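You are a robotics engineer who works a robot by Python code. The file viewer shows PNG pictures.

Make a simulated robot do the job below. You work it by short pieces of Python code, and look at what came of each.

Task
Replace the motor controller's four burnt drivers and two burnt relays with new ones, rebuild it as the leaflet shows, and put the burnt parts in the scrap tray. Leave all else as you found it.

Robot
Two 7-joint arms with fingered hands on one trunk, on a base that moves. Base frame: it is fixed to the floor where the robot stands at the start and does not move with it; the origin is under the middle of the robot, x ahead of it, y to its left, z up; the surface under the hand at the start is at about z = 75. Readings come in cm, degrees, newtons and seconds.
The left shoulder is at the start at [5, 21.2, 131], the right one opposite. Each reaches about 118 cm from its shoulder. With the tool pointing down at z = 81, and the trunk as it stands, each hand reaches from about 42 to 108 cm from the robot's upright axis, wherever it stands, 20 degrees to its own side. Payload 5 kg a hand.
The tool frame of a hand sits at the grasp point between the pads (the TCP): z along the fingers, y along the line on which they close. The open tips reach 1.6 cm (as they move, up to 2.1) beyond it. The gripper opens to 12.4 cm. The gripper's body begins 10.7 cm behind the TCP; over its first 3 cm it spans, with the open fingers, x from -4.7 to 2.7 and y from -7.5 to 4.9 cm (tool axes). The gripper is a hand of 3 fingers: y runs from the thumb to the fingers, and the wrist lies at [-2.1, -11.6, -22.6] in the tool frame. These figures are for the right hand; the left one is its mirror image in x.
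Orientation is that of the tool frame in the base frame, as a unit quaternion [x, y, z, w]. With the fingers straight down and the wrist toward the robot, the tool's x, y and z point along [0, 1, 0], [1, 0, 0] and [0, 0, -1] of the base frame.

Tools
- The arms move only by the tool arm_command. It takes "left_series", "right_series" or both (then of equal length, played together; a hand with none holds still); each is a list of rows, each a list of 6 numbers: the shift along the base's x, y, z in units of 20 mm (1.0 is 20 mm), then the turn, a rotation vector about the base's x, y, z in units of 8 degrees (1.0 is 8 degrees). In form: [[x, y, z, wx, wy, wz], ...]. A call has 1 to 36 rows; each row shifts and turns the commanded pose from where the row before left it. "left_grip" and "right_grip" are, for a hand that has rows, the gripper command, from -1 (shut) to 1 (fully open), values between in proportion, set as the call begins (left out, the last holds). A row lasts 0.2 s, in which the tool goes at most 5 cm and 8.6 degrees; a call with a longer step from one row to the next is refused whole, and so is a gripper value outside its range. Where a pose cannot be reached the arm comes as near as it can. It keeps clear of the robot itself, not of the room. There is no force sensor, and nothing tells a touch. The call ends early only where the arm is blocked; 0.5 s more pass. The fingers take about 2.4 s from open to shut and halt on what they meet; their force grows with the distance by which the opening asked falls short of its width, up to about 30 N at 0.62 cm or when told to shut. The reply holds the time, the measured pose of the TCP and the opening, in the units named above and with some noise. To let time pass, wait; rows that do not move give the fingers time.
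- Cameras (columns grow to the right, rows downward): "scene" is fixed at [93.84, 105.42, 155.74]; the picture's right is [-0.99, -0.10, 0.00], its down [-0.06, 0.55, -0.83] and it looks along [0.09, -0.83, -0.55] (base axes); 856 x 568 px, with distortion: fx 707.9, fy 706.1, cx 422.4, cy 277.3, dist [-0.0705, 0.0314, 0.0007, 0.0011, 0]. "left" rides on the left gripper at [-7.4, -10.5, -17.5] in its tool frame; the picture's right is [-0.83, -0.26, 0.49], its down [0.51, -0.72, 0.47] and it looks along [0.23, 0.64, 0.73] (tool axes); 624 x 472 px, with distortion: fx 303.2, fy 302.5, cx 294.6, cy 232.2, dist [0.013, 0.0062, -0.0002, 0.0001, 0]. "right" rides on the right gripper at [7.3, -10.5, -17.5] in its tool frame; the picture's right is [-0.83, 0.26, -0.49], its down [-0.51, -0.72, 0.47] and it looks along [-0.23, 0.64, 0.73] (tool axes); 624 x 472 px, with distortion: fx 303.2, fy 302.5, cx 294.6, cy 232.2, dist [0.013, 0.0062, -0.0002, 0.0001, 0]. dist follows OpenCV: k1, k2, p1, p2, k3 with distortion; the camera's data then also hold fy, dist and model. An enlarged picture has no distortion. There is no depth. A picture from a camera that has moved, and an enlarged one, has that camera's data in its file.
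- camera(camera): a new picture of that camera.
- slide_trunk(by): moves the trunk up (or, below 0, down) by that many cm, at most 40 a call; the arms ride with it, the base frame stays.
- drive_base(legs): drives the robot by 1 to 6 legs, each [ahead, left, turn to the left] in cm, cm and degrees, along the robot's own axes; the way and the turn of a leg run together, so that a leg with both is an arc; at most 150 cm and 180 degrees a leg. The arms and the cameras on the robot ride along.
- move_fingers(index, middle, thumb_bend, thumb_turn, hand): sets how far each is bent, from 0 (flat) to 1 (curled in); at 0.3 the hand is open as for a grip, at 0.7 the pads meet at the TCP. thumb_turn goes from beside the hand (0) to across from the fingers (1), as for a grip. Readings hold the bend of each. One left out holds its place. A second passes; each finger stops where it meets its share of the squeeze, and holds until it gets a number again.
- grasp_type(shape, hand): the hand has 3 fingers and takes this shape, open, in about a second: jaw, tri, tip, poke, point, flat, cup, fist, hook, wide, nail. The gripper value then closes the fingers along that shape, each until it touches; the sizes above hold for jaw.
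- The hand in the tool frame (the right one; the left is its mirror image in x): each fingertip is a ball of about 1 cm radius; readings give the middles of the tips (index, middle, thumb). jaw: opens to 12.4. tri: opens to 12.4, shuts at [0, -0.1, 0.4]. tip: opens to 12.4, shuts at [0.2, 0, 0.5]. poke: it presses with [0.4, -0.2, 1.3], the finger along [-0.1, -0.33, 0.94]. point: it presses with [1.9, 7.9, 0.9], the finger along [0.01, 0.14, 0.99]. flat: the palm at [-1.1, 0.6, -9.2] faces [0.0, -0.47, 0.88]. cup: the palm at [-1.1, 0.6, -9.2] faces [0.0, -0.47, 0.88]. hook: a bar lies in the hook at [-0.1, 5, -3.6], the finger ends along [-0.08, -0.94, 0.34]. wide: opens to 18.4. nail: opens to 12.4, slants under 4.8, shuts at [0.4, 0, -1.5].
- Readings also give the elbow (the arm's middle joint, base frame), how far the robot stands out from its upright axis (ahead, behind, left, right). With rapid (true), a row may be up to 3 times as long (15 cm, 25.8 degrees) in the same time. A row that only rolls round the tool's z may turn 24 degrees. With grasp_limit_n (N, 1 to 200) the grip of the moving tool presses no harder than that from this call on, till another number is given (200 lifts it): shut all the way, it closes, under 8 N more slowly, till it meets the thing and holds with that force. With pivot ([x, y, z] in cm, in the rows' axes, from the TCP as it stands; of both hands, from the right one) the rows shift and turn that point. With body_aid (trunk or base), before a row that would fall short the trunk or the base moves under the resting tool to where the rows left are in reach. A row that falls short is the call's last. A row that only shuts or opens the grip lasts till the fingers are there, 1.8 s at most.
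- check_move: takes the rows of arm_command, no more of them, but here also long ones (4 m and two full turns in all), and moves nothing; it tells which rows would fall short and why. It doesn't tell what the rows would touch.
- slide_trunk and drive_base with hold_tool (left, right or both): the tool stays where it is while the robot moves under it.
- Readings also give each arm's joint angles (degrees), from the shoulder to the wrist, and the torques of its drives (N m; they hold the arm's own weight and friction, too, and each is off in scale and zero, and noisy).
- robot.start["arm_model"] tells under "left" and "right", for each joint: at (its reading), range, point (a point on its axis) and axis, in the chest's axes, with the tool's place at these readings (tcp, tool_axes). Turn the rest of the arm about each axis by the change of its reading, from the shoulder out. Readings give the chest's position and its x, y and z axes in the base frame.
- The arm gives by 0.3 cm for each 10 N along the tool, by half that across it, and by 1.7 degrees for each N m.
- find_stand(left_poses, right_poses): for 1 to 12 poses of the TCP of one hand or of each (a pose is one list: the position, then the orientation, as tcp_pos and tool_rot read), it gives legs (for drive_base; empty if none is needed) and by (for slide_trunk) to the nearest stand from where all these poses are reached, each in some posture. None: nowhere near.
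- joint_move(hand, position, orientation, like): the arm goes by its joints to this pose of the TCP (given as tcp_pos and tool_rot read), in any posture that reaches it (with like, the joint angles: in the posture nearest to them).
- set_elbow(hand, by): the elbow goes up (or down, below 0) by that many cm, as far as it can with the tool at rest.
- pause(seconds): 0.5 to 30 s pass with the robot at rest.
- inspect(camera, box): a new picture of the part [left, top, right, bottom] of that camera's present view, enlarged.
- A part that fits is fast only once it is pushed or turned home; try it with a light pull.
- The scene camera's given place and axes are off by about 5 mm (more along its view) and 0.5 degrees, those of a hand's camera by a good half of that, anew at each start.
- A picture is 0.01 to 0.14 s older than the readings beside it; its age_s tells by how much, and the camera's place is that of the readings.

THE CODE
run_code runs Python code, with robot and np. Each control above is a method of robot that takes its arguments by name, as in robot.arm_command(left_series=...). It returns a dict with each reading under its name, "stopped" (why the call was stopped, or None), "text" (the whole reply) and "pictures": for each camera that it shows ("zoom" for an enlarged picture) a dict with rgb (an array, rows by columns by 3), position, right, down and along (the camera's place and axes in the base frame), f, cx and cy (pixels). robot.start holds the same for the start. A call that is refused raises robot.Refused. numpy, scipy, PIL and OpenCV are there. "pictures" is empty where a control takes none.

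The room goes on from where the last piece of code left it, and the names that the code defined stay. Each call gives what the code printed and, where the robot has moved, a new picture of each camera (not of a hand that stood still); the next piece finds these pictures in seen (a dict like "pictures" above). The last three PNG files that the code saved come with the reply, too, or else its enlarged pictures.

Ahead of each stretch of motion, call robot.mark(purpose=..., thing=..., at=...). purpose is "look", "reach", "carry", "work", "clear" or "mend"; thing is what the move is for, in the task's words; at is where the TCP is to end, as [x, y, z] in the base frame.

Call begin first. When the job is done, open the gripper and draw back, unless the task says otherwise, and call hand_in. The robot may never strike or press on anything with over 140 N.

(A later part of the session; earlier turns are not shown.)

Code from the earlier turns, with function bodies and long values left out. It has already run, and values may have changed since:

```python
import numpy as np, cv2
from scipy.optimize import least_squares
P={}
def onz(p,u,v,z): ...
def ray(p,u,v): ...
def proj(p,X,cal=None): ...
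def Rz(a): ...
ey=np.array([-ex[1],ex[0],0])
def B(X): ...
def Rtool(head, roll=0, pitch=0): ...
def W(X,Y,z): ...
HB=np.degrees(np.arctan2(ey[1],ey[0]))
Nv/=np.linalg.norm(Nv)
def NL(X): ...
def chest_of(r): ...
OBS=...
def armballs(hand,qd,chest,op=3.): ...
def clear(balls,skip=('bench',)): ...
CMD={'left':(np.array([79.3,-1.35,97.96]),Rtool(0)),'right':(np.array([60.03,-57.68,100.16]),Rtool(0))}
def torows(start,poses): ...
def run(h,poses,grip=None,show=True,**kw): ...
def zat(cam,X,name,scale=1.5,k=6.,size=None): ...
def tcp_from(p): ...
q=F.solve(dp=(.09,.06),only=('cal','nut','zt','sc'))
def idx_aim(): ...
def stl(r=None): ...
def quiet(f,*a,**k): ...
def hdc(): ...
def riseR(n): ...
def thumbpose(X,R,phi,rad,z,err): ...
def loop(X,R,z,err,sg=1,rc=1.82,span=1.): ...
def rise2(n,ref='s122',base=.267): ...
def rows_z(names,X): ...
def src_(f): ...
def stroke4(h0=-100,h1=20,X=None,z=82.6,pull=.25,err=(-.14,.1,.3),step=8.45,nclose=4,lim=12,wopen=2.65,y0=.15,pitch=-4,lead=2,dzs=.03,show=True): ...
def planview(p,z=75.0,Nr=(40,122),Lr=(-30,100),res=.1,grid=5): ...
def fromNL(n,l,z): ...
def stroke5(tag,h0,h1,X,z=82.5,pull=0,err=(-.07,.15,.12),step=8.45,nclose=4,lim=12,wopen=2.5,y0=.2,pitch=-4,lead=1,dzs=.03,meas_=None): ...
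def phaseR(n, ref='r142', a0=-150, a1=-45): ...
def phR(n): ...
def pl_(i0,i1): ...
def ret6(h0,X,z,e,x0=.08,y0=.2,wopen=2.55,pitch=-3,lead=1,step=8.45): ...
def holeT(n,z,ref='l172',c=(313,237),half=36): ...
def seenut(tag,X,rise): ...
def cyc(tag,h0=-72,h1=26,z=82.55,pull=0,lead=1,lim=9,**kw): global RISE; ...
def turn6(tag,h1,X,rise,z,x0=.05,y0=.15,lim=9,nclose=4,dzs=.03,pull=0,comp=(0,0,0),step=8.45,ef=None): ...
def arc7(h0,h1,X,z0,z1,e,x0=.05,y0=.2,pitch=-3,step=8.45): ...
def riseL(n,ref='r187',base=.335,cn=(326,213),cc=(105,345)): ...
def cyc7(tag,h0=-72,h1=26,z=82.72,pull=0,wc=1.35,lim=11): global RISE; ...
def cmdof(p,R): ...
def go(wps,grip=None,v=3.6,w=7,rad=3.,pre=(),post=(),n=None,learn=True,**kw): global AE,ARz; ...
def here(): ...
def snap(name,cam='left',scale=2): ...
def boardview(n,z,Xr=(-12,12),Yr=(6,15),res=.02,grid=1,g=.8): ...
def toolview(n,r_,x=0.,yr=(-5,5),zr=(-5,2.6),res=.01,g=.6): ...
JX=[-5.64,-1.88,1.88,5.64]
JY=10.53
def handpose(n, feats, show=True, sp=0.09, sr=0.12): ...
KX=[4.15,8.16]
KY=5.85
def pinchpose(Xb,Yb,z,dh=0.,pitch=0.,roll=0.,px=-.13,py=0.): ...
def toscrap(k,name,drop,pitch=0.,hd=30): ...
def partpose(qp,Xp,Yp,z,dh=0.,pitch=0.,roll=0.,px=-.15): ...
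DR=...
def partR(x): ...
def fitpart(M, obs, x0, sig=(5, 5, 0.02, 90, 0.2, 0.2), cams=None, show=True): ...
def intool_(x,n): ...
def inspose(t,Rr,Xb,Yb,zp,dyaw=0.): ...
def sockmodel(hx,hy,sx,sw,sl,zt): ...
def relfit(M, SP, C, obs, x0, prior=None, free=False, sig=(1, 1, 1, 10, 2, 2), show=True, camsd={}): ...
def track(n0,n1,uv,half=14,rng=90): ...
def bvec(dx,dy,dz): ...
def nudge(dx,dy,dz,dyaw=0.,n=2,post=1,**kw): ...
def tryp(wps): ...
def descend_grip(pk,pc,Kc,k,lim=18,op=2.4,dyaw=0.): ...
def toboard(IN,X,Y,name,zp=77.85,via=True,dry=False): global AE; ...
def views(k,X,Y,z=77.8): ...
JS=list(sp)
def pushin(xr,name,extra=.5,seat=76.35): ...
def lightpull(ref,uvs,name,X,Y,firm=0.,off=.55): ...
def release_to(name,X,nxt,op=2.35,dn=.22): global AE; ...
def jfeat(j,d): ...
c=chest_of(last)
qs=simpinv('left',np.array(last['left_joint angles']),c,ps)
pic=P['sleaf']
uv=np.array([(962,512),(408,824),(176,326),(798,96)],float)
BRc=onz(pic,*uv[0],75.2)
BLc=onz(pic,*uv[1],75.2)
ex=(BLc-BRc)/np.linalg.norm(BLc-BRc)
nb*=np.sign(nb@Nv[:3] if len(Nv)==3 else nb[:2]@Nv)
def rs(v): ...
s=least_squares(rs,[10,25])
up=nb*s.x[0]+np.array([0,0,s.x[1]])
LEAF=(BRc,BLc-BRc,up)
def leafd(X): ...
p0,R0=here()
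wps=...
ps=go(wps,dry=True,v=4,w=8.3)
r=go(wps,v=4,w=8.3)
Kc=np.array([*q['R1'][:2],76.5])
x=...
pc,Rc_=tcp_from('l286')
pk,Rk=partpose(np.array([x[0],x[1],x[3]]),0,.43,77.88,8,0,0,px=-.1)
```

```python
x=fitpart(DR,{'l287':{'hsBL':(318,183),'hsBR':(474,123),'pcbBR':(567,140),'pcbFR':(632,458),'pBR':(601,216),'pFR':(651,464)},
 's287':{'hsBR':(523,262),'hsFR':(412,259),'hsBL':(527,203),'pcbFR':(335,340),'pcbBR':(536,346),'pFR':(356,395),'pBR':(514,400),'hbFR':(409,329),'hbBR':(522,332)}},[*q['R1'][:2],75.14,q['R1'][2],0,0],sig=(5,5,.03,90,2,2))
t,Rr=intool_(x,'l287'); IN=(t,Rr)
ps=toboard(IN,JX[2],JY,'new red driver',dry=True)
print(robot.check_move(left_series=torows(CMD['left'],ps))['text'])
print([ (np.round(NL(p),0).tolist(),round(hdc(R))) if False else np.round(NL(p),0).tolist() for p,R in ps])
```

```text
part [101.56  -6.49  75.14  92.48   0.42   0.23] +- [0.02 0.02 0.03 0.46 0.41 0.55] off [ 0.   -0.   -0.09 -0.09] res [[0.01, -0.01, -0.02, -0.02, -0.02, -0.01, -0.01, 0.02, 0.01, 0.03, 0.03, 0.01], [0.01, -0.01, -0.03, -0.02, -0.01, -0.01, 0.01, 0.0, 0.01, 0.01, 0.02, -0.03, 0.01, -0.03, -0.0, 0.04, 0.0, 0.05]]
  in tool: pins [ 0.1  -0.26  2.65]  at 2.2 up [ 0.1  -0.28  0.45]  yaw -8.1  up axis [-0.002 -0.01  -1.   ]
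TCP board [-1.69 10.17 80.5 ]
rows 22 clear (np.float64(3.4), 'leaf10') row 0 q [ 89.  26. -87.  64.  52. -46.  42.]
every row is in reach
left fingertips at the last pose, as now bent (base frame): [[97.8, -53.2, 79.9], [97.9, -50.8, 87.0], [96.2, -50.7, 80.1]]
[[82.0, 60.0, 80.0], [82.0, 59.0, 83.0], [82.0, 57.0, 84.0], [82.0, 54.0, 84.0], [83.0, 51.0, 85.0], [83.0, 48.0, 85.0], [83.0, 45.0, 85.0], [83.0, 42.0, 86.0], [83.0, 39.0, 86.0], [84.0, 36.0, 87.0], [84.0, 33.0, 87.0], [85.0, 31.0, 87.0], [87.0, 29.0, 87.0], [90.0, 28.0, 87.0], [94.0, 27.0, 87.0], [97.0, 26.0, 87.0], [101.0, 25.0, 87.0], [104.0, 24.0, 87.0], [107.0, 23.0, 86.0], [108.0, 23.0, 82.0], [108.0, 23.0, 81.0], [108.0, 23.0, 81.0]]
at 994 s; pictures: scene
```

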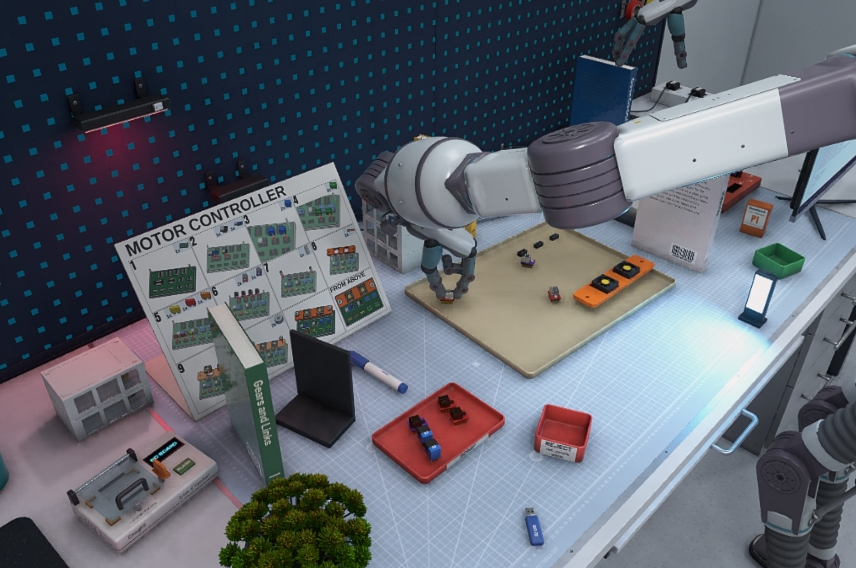

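```python
import types
used={}
def names(co):
    s=set(co.co_names)
    for k in co.co_consts:
        if isinstance(k,types.CodeType): s|=names(k)
    return s
for k,v in list(globals().items()):
    if isinstance(v,types.FunctionType):
        for n_ in names(v.__code__):
            if n_ in globals() and not callable(globals()[n_]) and not isinstance(globals()[n_],types.ModuleType): used.setdefault(n_,[]).append(k)
for k,v in used.items(): print(k,v[:9])
```

```text
robot ['zoom', 'run', 'zat', 'f', 'avgpic', 'avgbox', 'snap', 'toscrap', 'toboard']
P ['zoom', 'ray', 'proj', 'rect', 'grp', 'solve', 'zat', 'draw', 'tcp_from']
CAL ['campose', 'solve']
SG ['dloc']
O ['B', 'W', 'setboard', 'setpose', 'fitboard', 'boardview']
ey ['B', 'W', 'setboard', 'patchshift', 'topview', 'polar', 'findhole', 'setpose', 'hole2']
ex ['B', 'W', 'setboard', 'patchshift', 'topview', 'polar', 'findhole', 'setpose', 'hole2']
Nv ['NL', 'FB', 'rect', 'planview', 'fromNL', 'toscrap']
Lv ['NL', 'FB', 'rect', 'planview', 'fromNL', 'toscrap']
AM ['fk', 'ik', 'iks', 'links']
x ['ik', 'iks', 'solve', 'handpose', 'fitpart', 'relfit']
ch ['chest_at']
last ['st', 'upd', 'meas', 'preview', 'tipsc', 'stl', 'dists', 'turn6', 'cyc7']
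OBS ['clear']
CMD ['back', 'plan', 'run', 'shift', 'resync', 'hold', 'spin2', 'twist', 'turnsteps']
LOG ['upd', 'whichlog', 'pl_']
q ['solve']
obs ['solve']
HB ['setboard', 'setpose', 'fitboard', 'pinchpose', 'inspose']
CR ['tcp_from']
CO ['tcp_from']
HN ['armerr']
NUTR ['nut_in_tool', 'phase', 'setpose', 'phaseplot', 'boredepth', 'hole2', 'nutin', 'ov', 'avgpic']
BL ['setpose', 'fitboard']
NUTL ['setpose']
ERR ['nutpose']
tips ['ov']
c_ ['ov', 'topf', 'lift']
PT ['shifts', 'lift']
GP ['load']
THB ['thumbpose']
XL0 ['riseL']
XLr ['phaseR']
XL ['phR', 'cyc', 'cyc7']
EF ['turn6', 'cyc', 'cyc7']
BRc ['rs']
uv ['rs']
pic ['rs']
nb ['rs']
BLc ['rs']
RISE ['cyc', 'cyc7']
AE ['cmdof', 'go', 'here', 'toboard', 'release_to']
ARz ['cmdof', 'go', 'here']
SCR ['toscrap']
JY ['release_to', 'jfeat']
JX ['jfeat']
JS ['jfeat']
DR ['jfeat']
LEAF ['leafd']
at 994 s; pictures: none, as the robot has not moved
```

```python
ex=np.array([ey[1],-ey[0],0.]); print(ex,ey,np.degrees(np.arctan2(ey[1],ey[0])),HB)
print(proj(P['s277'],np.array([W(9.4,10.5,81.38),W(KX[0]-1.03,KY+.79,78.99)])))
ps=toboard(IN,JX[2],JY,'new red driver',dry=True)
assert np.abs(B(ps[-1][0])[:2]-[2,10.9]).max()<.7
r=toboard(IN,JX[2],JY,'new red driver'); views(288,JX[2],JY)
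```

```text
[-0.855 -0.519  0.   ] [ 0.519 -0.855 -0.   ] -58.704814500575175 -58.704814500575175
[[680.96   86.511]
 [510.41  318.119]]
TCP board [ 2.04 10.83 80.5 ]
rows 22 clear (np.float64(3.4), 'leaf10') row 0 q [ 89.  23. -87.  64.  49. -47.  45.]
TCP board [ 2.04 10.83 80.5 ]
rows 22 clear (np.float64(3.4), 'leaf10') row 0 q [ 89.  23. -87.  64.  49. -47.  45.]
   err [ 0.03  0.11 -0.48] [-0.11  0.12  0.34]
999.0 [94.13, -54.65, 80.42] hd -50 w 1.05 I -0.31 1.5 0.44 T 0.07 -1.49 0.41 F [ 0.2 -0.1 -0.2] el 114.25
at 999 s; pictures: scene, left, l288.png, s288.png, r288.png
```

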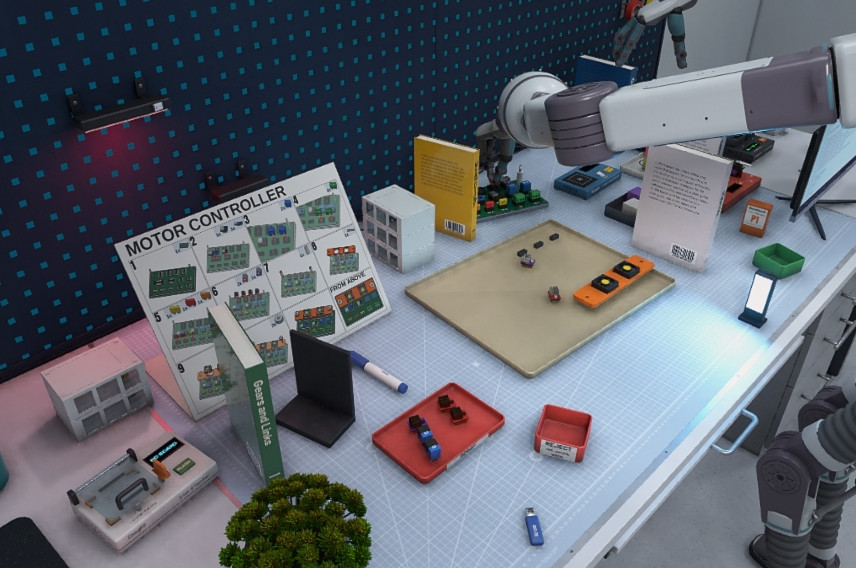

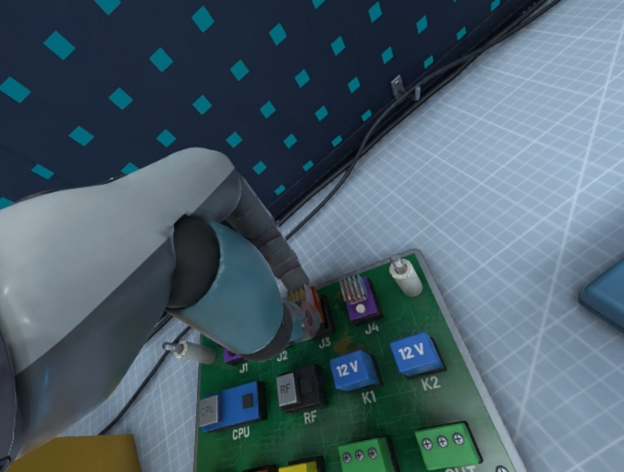

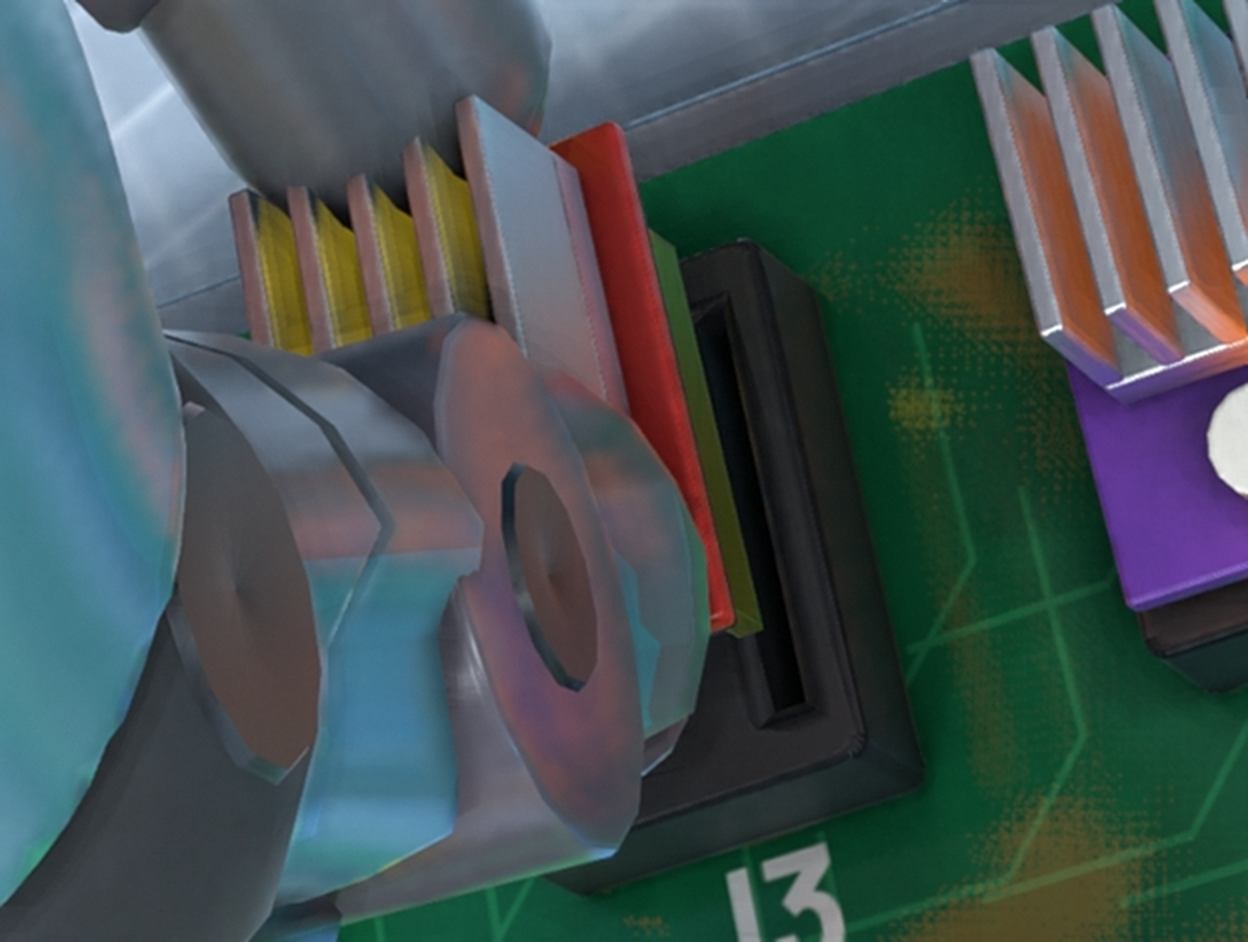

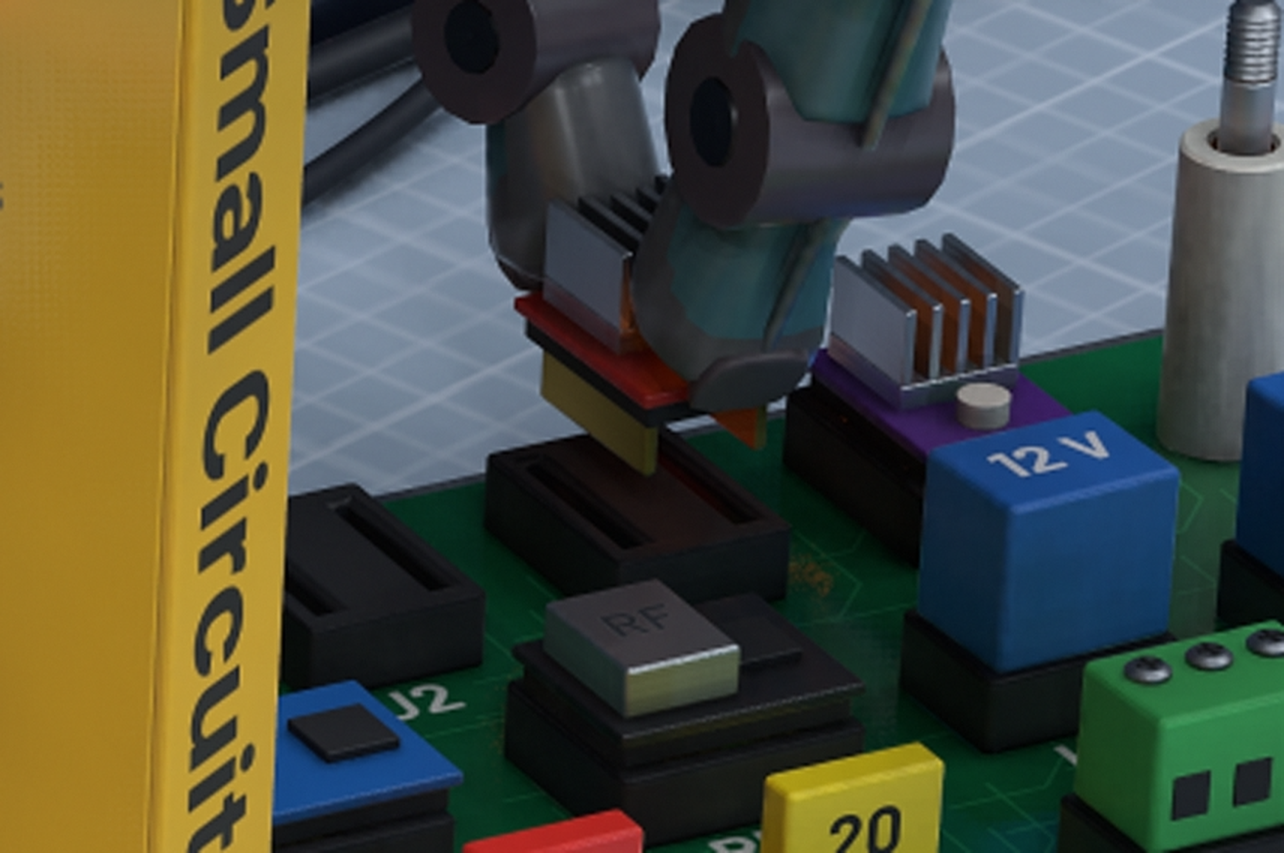

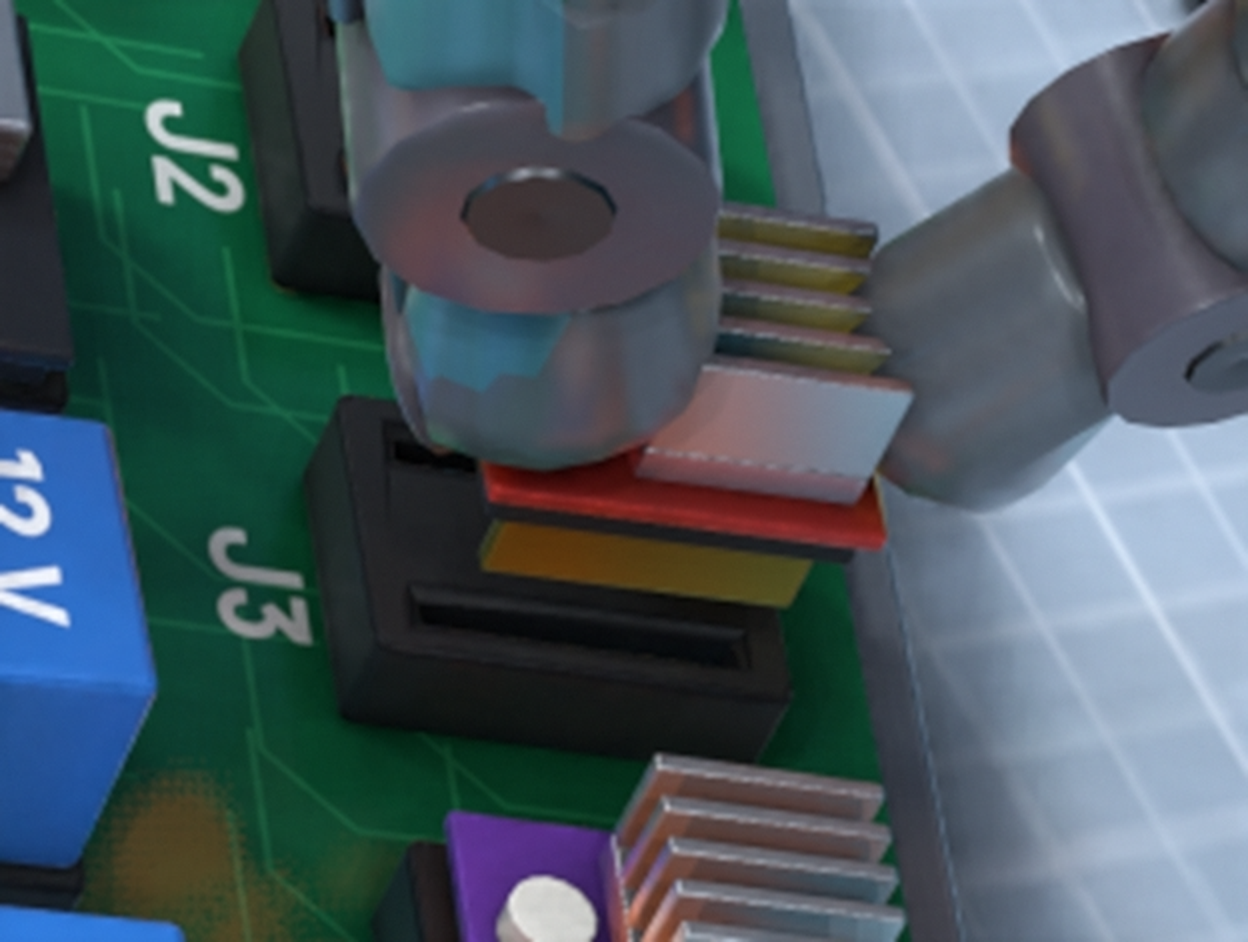

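```python
obs={'l288':{'hsBL':(229,195),'hsBR':(477,94),'pcbBR':(618,120),'pcbFR':(733,617),'pBR':(675,248),'pFR':(764,628),'StBR':(751,238),'StFR':(860,746),'SbFR':(926,782),'SbBR':(817,292),'oBR':(728,294),'oFR':(822,710),'iFR':(759,729)},
's288':{'hsBL':(549,204),'hsFL':(626,259),'pcbBL':(514,300),'pcbFL':(645,399),'pBL':(541,393),'pFL':(648,476),'pFR':(765,446),'StBL':(488,455),'SbBL':(485,524),'StFL':(625,562),'StFR':(790,526),'oBL':(515,466),'oFL':(627,550),'iFL':(658,542),'oFR':(768,519),'iFR':(738,525)},
'r288':{'hsBR':(913,391),'hsBL':(877,225),'hbBR':(855,503),'hbFR':(635,475),'pcbBR':(886,542),'pcbFR':(489,495),'pFR':(480,570),'pBR':(785,608),'StFR':(380,646),'StBR':(792,693),'SbFR':(343,719),'StFL':(343,396),'oFR':(411,625),'oBR':(751,671),'iFR':(409,583),'iBR':(748,629)}}
xr,cs,_=relfit(DR,JS,(JX[2],JY),obs,[0,0,77.8,0,0,0])
def lower(xr,k,X,zt=77.15):
    assert np.abs(xr[:2]).max()<.6 and abs(xr[3])<7 and np.abs(xr[4:]).max()<4
    a=np.radians(-xr[3]); r=nudge(-xr[0]-a*.35,-xr[1]*.85,zt-xr[2],-xr[3]); views(k,X,JY)
lower(xr,289,JX[2])
```

```text
part rel socket [ 0.16  0.09 77.77  1.33  0.11 -0.32] +- [0.01 0.01 0.01 0.35 0.32 0.37]
  cams [[0.01, -0.07, -0.04, -0.04], [-0.04, -0.05, -0.03, 0.48], [0.04, -0.12, 0.0, 0.38]] sock [ 1.07  1.47  0.69  0.18  1.22 77.  ]
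   l288 {'hsBL': [0.03, 0.0], 'hsBR': [-0.03, 0.01], 'SbBR': [-0.02, -0.04]}
   s288 {'hsBL': [0.01, -0.04], 'hsFL': [-0.0, -0.03], 'pcbFL': [0.03, 0.04], 'StFR': [0.03, -0.01], 'oBL': [0.01, -0.06], 'oFR': [-0.03, 0.01]}
   r288 {'hbBR': [-0.02, 0.04], 'hbFR': [-0.03, 0.04], 'StBR': [-0.01, 0.04]}
999.7 [94.13, -54.36, 79.76] hd -52 w 1.05 I -0.31 1.5 0.44 T 0.07 -1.49 0.41 F [-0.2 -0.3 -0.4] el 114.28
at 1000 s; pictures: scene, left, l289.png, s289.png, r289.png
```

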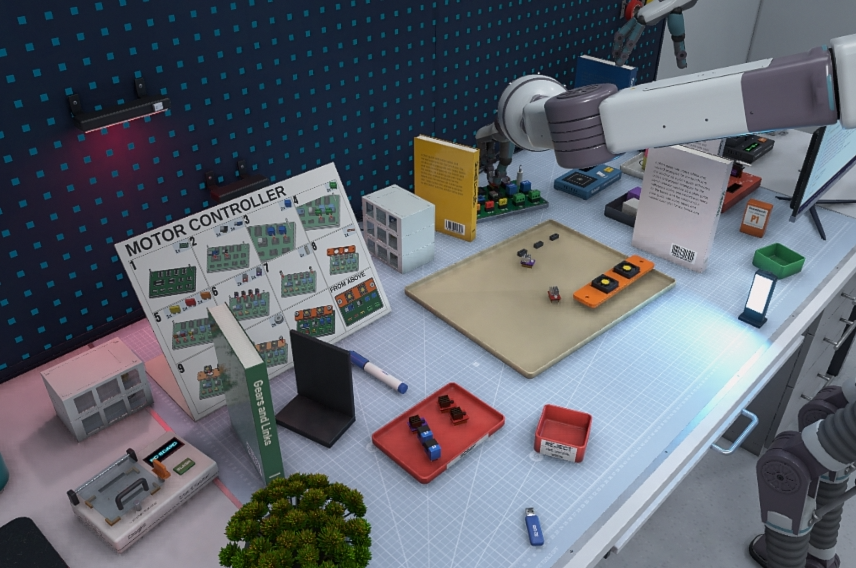

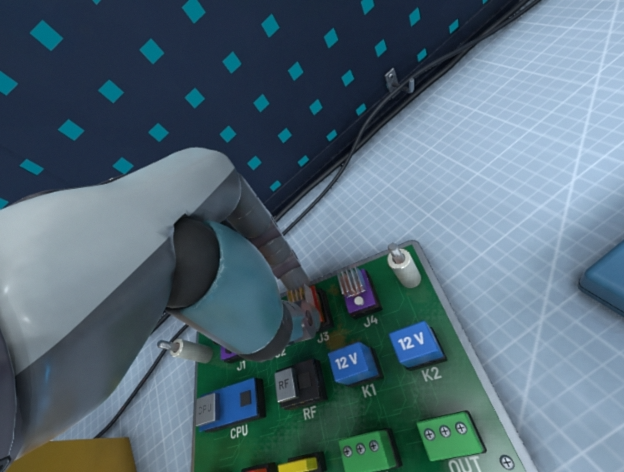

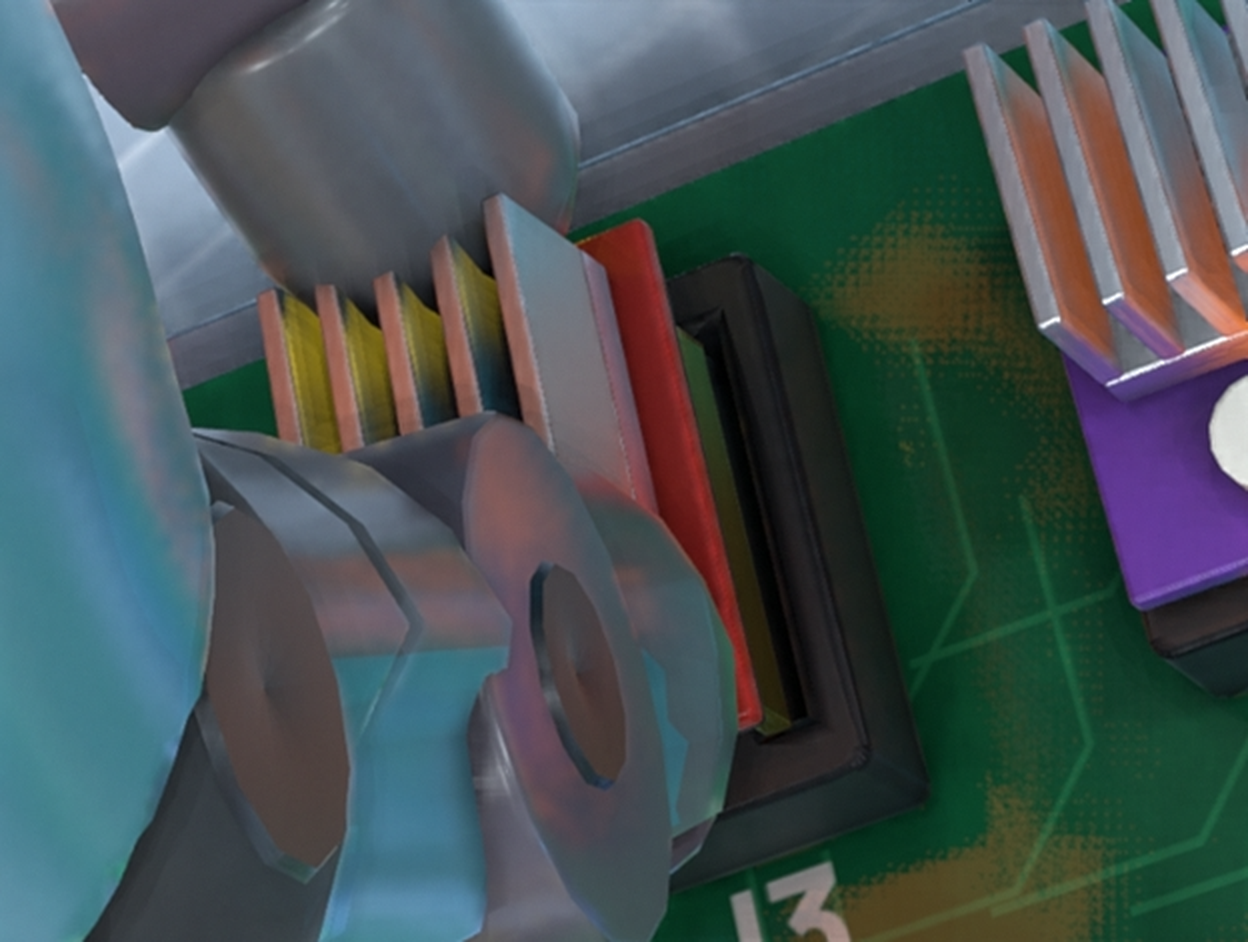

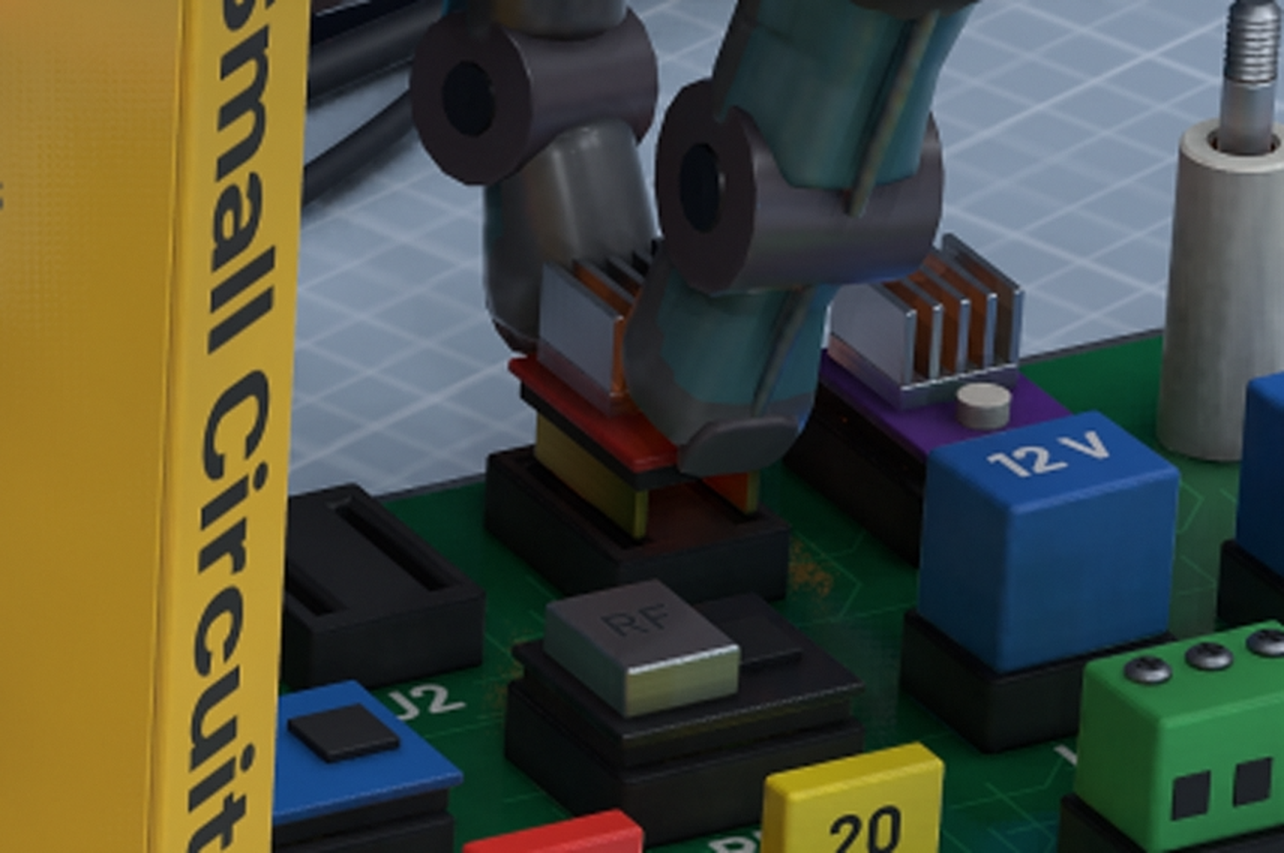

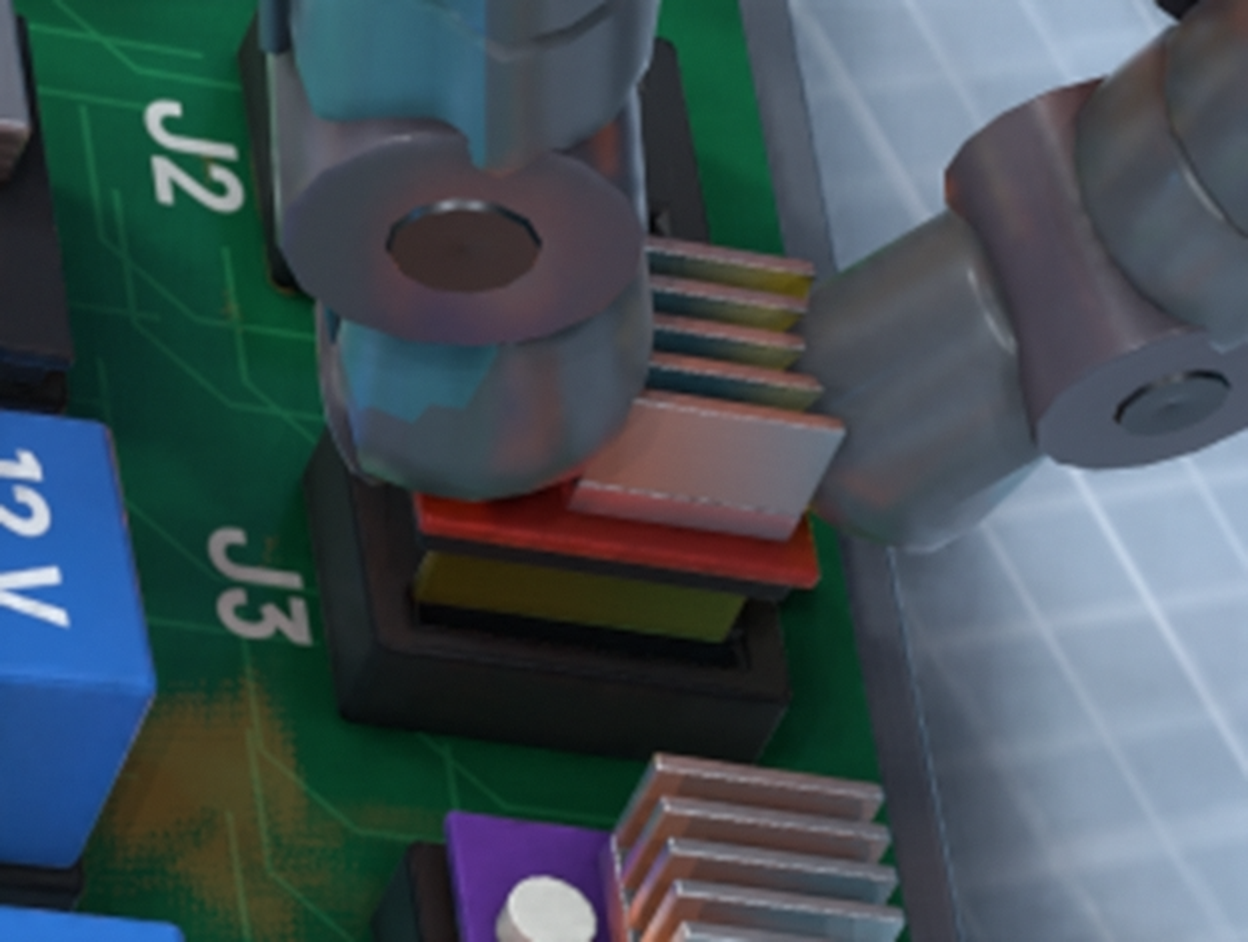

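```python
obs={'l289':{'hsBL':(257,294),'hsBR':(505,193),'pcbBR':(646,219),'pcbFR':(761,716),'pBR':(703,347),'pFR':(792,727),'StBR':(746,252),'StFR':(863,761),'SbFR':(931,798),'SbBR':(810,307),'oBR':(723,308),'oFR':(824,724)},
's289':{'hsBL':(543,266),'hsFL':(617,322),'pcbBL':(508,363),'pcbFL':(637,462),'pBL':(534,455),'pFL':(639,540),'pFR':(756,511),'StBL':(488,455),'SbBL':(485,524),'StFL':(625,562),'StFR':(790,526),'oFL':(627,550),'iFL':(658,542),'oFR':(768,519)},
'r289':{'hsBR':(845,429),'hsBL':(812,263),'hbBR':(787,541),'hbFR':(568,510),'pcbBR':(818,581),'pcbFR':(422,528),'pFR':(414,599),'pBR':(721,644),'StFR':(380,646),'StBR':(792,693),'SbFR':(343,719),'oFR':(411,625),'oBR':(751,671)}}
xr,cs,_=relfit(DR,JS,(JX[2],JY),obs,[0,0,77.15,0,0,0])
```

```text
part rel socket [-0.02 -0.12 77.12  0.36 -0.02 -0.09] +- [0.01 0.01 0.01 0.35 0.32 0.38]
  cams [[-0.01, 0.01, 0.01, -0.17], [-0.04, -0.03, -0.02, 0.41], [0.01, -0.12, 0.03, 0.49]] sock [ 1.07  1.47  0.69  0.18  1.22 77.  ]
   l289 {'hsBL': [0.03, -0.0], 'hsBR': [-0.03, 0.0]}
   s289 {'hsBL': [0.01, -0.04], 'pcbFL': [0.01, 0.04], 'pBL': [0.0, 0.03], 'pFL': [-0.03, -0.02], 'StFR': [0.03, -0.01], 'oFR': [-0.03, -0.0]}
   r289 {'hbFR': [-0.03, 0.03], 'StBR': [-0.01, 0.03]}
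at 1000 s; pictures: none, as the robot has not moved
```

```python
def pushin(xr,name,extra=.62,seat=76.35):
    assert np.abs(xr[:2]).max()<.15 and abs(xr[3])<2
    robot.mark(purpose='work',thing=name,at=list(np.round(here()[0]+[0,0,seat-xr[2]],1)))
    p,R=CMD['left']; dx,dy=-.7*xr[:2]; dz=xr[2]-seat; R=Rz(-.7*xr[3])@R
    zs=[.05,.22,.5,dz+.1,dz+.4,dz+extra]
    r=quiet(run,'left',[(p+bvec(dx,dy,-z),R) for z in zs],show=False); stl(); return r
r=pushin(xr,'new red driver'); views(290,JX[2],JY)
```

```text
1001.3 [94.22, -54.46, 78.97] hd -52 w 1.14 I -0.31 1.5 0.44 T 0.07 -1.49 0.41 F [ 0.8  1.9 10.2] el 113.8
at 1001 s; pictures: scene, left, l290.png, s290.png, r290.png
```

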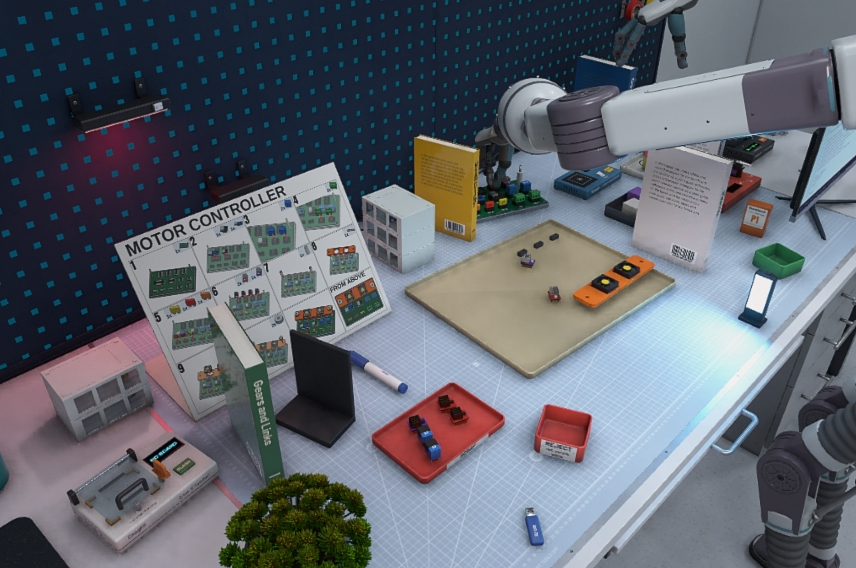

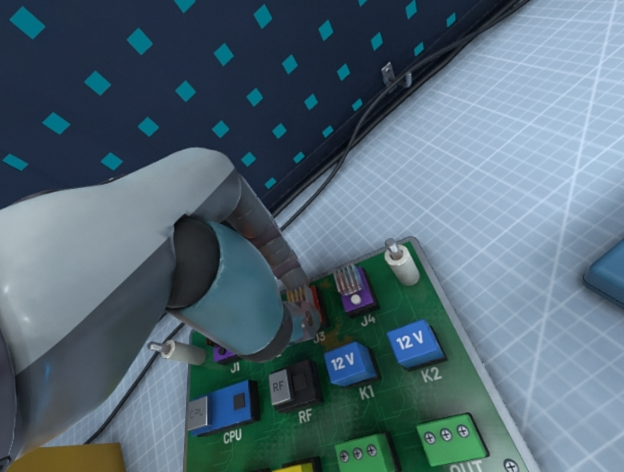

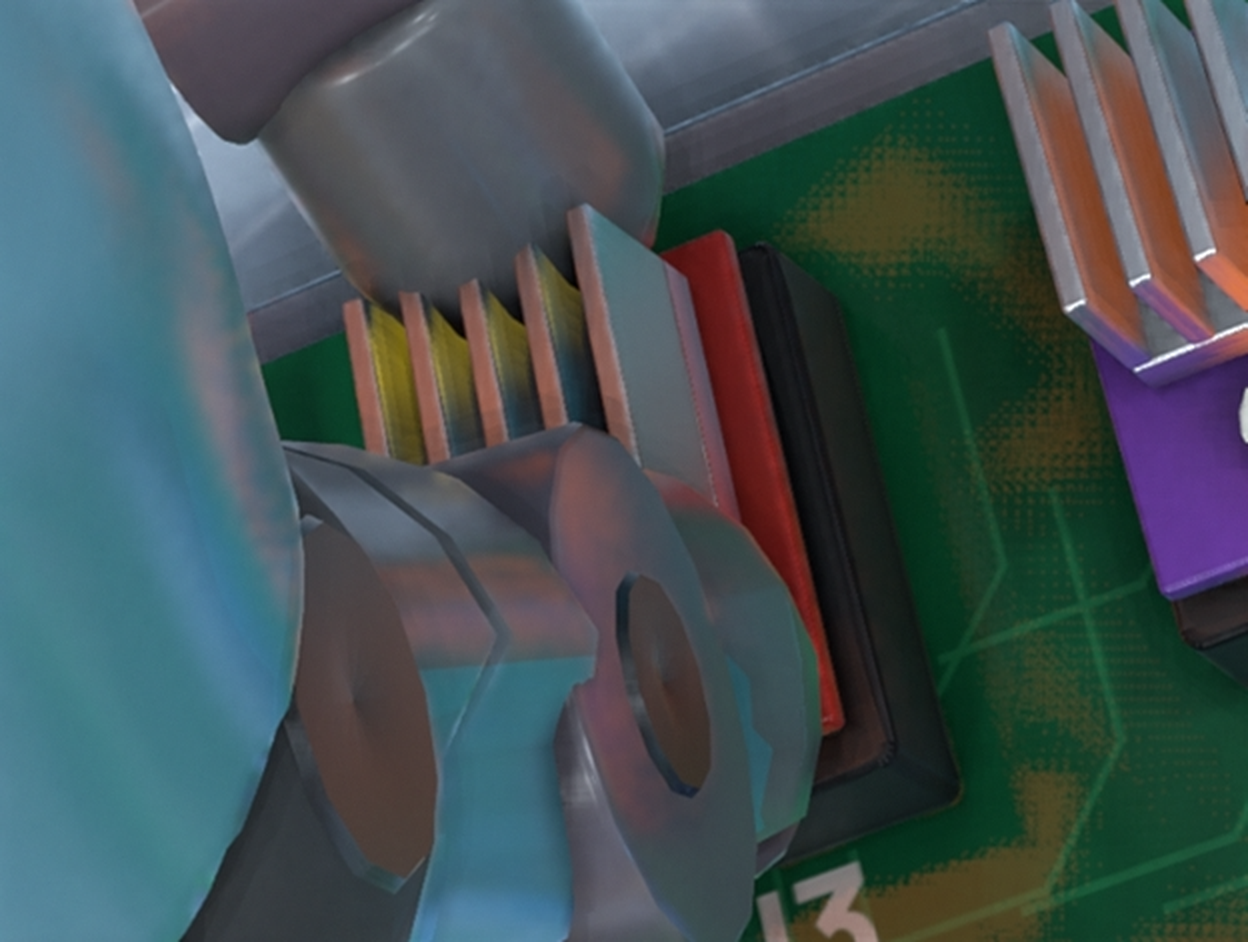

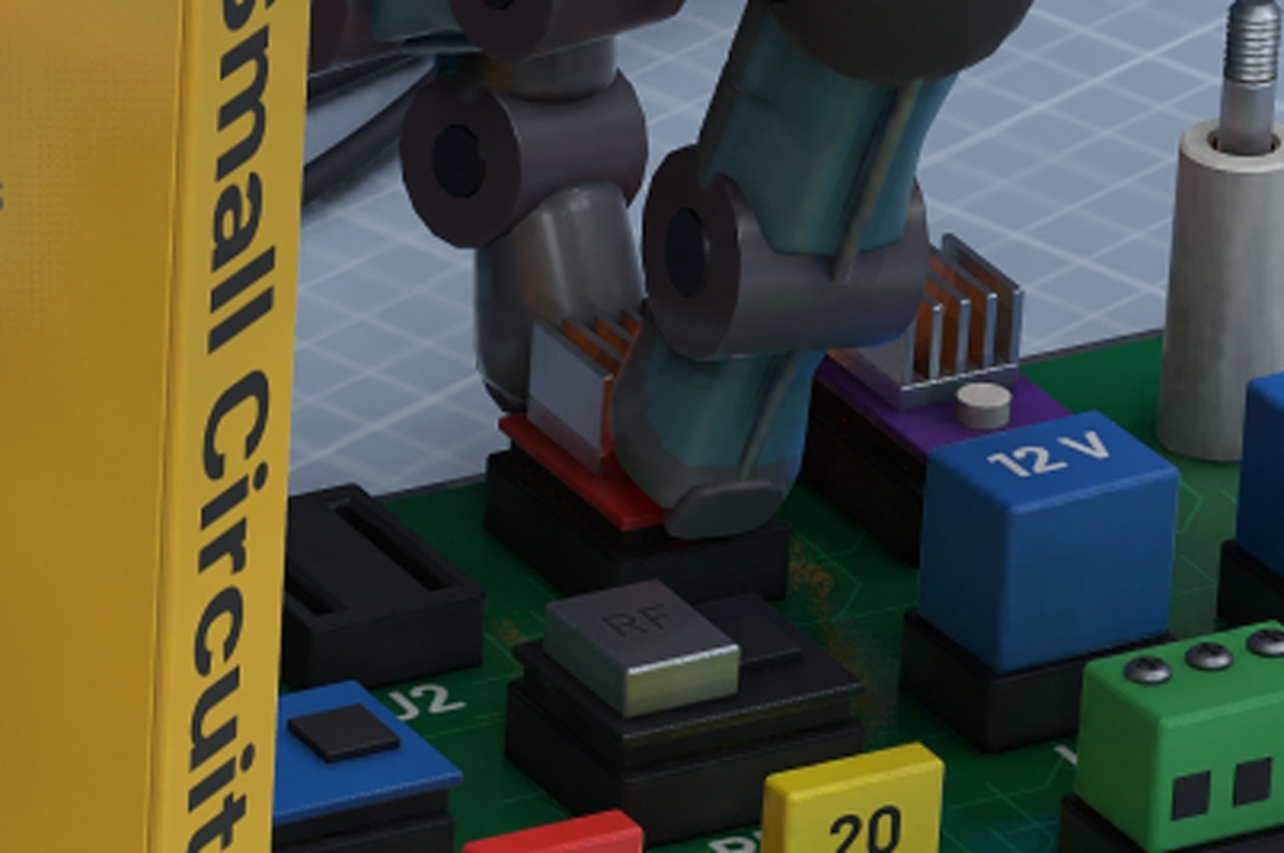

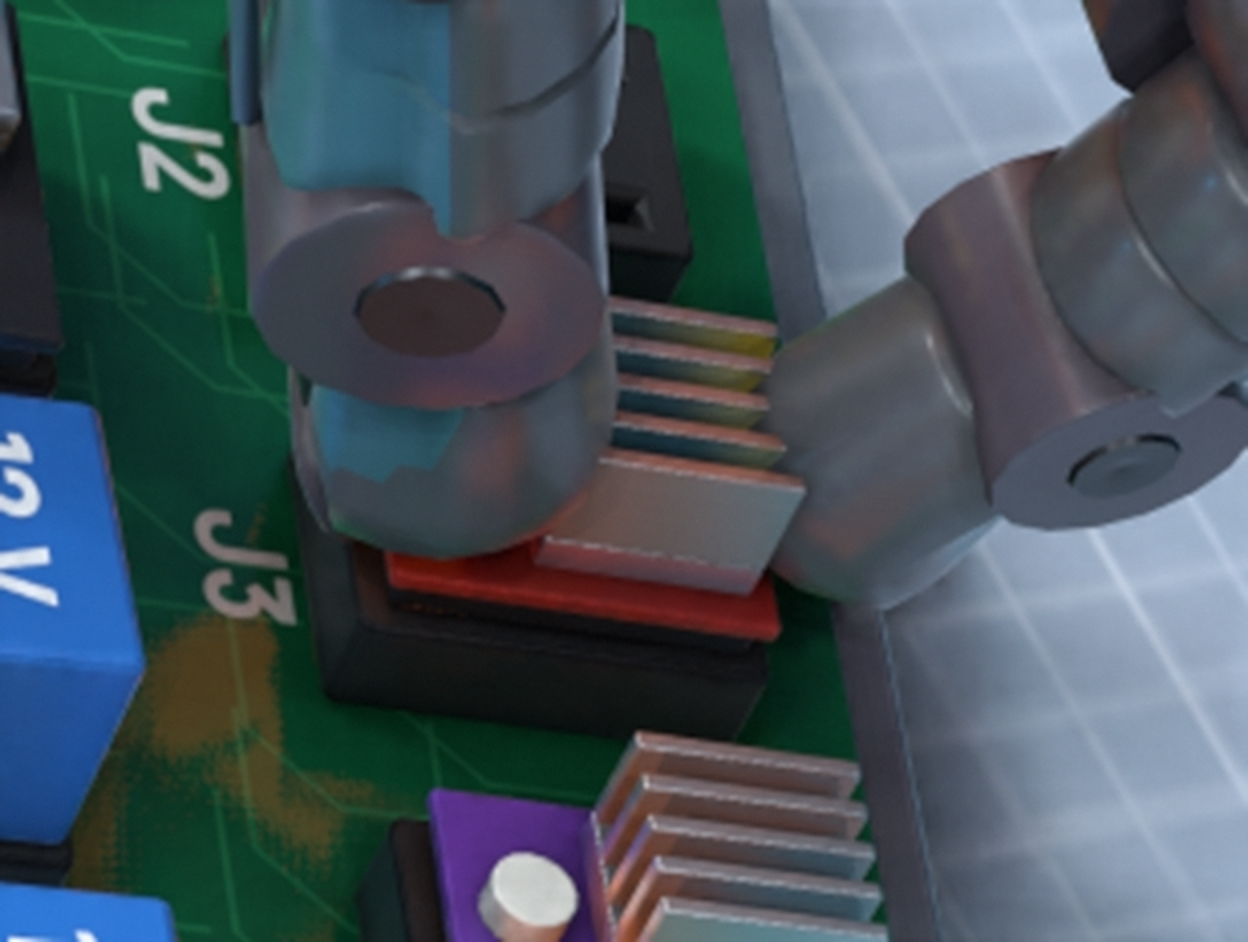

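```python
obs={'l290':{'hsBL':(341,304),'hsBR':(588,203),'pcbBR':(728,228),'pcbFR':(844,722),'StBR':(769,242),'StFR':(891,757),'SbFR':(964,796),'SbBR':(836,296)},
's290':{'hsBL':(533,321),'hsFL':(607,379),'pcbBL':(499,421),'pcbFL':(622,520),'StBL':(488,455),'SbBL':(485,524),'StFR':(790,526)},
'r290':{'hsBR':(805,487),'hsBL':(777,324),'hbBR':(751,595),'hbFR':(534,563),'pcbBR':(779,633),'pcbFR':(391,580),'StFR':(363,625),'StBR':(770,670),'SbFR':(327,698)}}
xr,cs,_=relfit(DR,JS,(JX[2],JY),obs,[0,0,76.4,0,0,0])
pt_,Rt_=tcp_from('l271')
for nm,uv_ in (('PIP',(352,181)),('PIP low',(335,252)),('DIP',(566,41)),('DIP low',(556,106))):
    o_,d_=ray(P['s271'],*uv_); o2=Rt_.T@(o_-pt_); d2=Rt_.T@d_
    print(nm,[np.round(o2+d2*(xx_-o2[0])/d2[0],2).tolist() for xx_ in(2.3,2.7)])
assert abs(xr[2]-76.35)<.07
d=lightpull('s290',[(500,421),(533,323),(1050,455)],'s291',JX[2],JY,firm=.12,off=.6)
```

```text
part rel socket [-0.01  0.03 76.36 -0.1  -0.02  0.31] +- [0.03 0.02 0.02 0.44 0.47 0.72]
  cams [[-0.18, -0.02, 0.06, 0.08], [-0.02, -0.03, -0.02, -0.12], [0.02, 0.04, 0.1, 0.5]] sock [ 1.07  1.47  0.69  0.18  1.22 77.  ]
   l290 {'hsBL': [0.04, -0.01]}
   s290 {'pcbFL': [0.02, 0.04]}
   r290 {'hbBR': [-0.03, 0.02], 'hbFR': [-0.02, 0.03], 'StBR': [-0.01, 0.04]}
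PIP [[2.3, 2.79, -2.89], [2.7, 3.11, -3.25]]
PIP low [[2.3, 2.94, -1.81], [2.7, 3.26, -2.17]]
DIP [[2.3, -0.46, -4.03], [2.7, -0.12, -4.39]]
DIP low [[2.3, -0.42, -3.01], [2.7, -0.08, -3.37]]
up 0.76
1002.3 [94.2, -54.46, 79.01] hd -52 w 1.14 I -0.31 1.5 0.44 T 0.07 -1.49 0.41 F [ 0.4 -1.5 -2.3] el 113.56
[array([ 0.6, -1.3]), array([-0.,  0.]), array([ 0., -0.])]
at 1002 s; pictures: scene, s291.png
```

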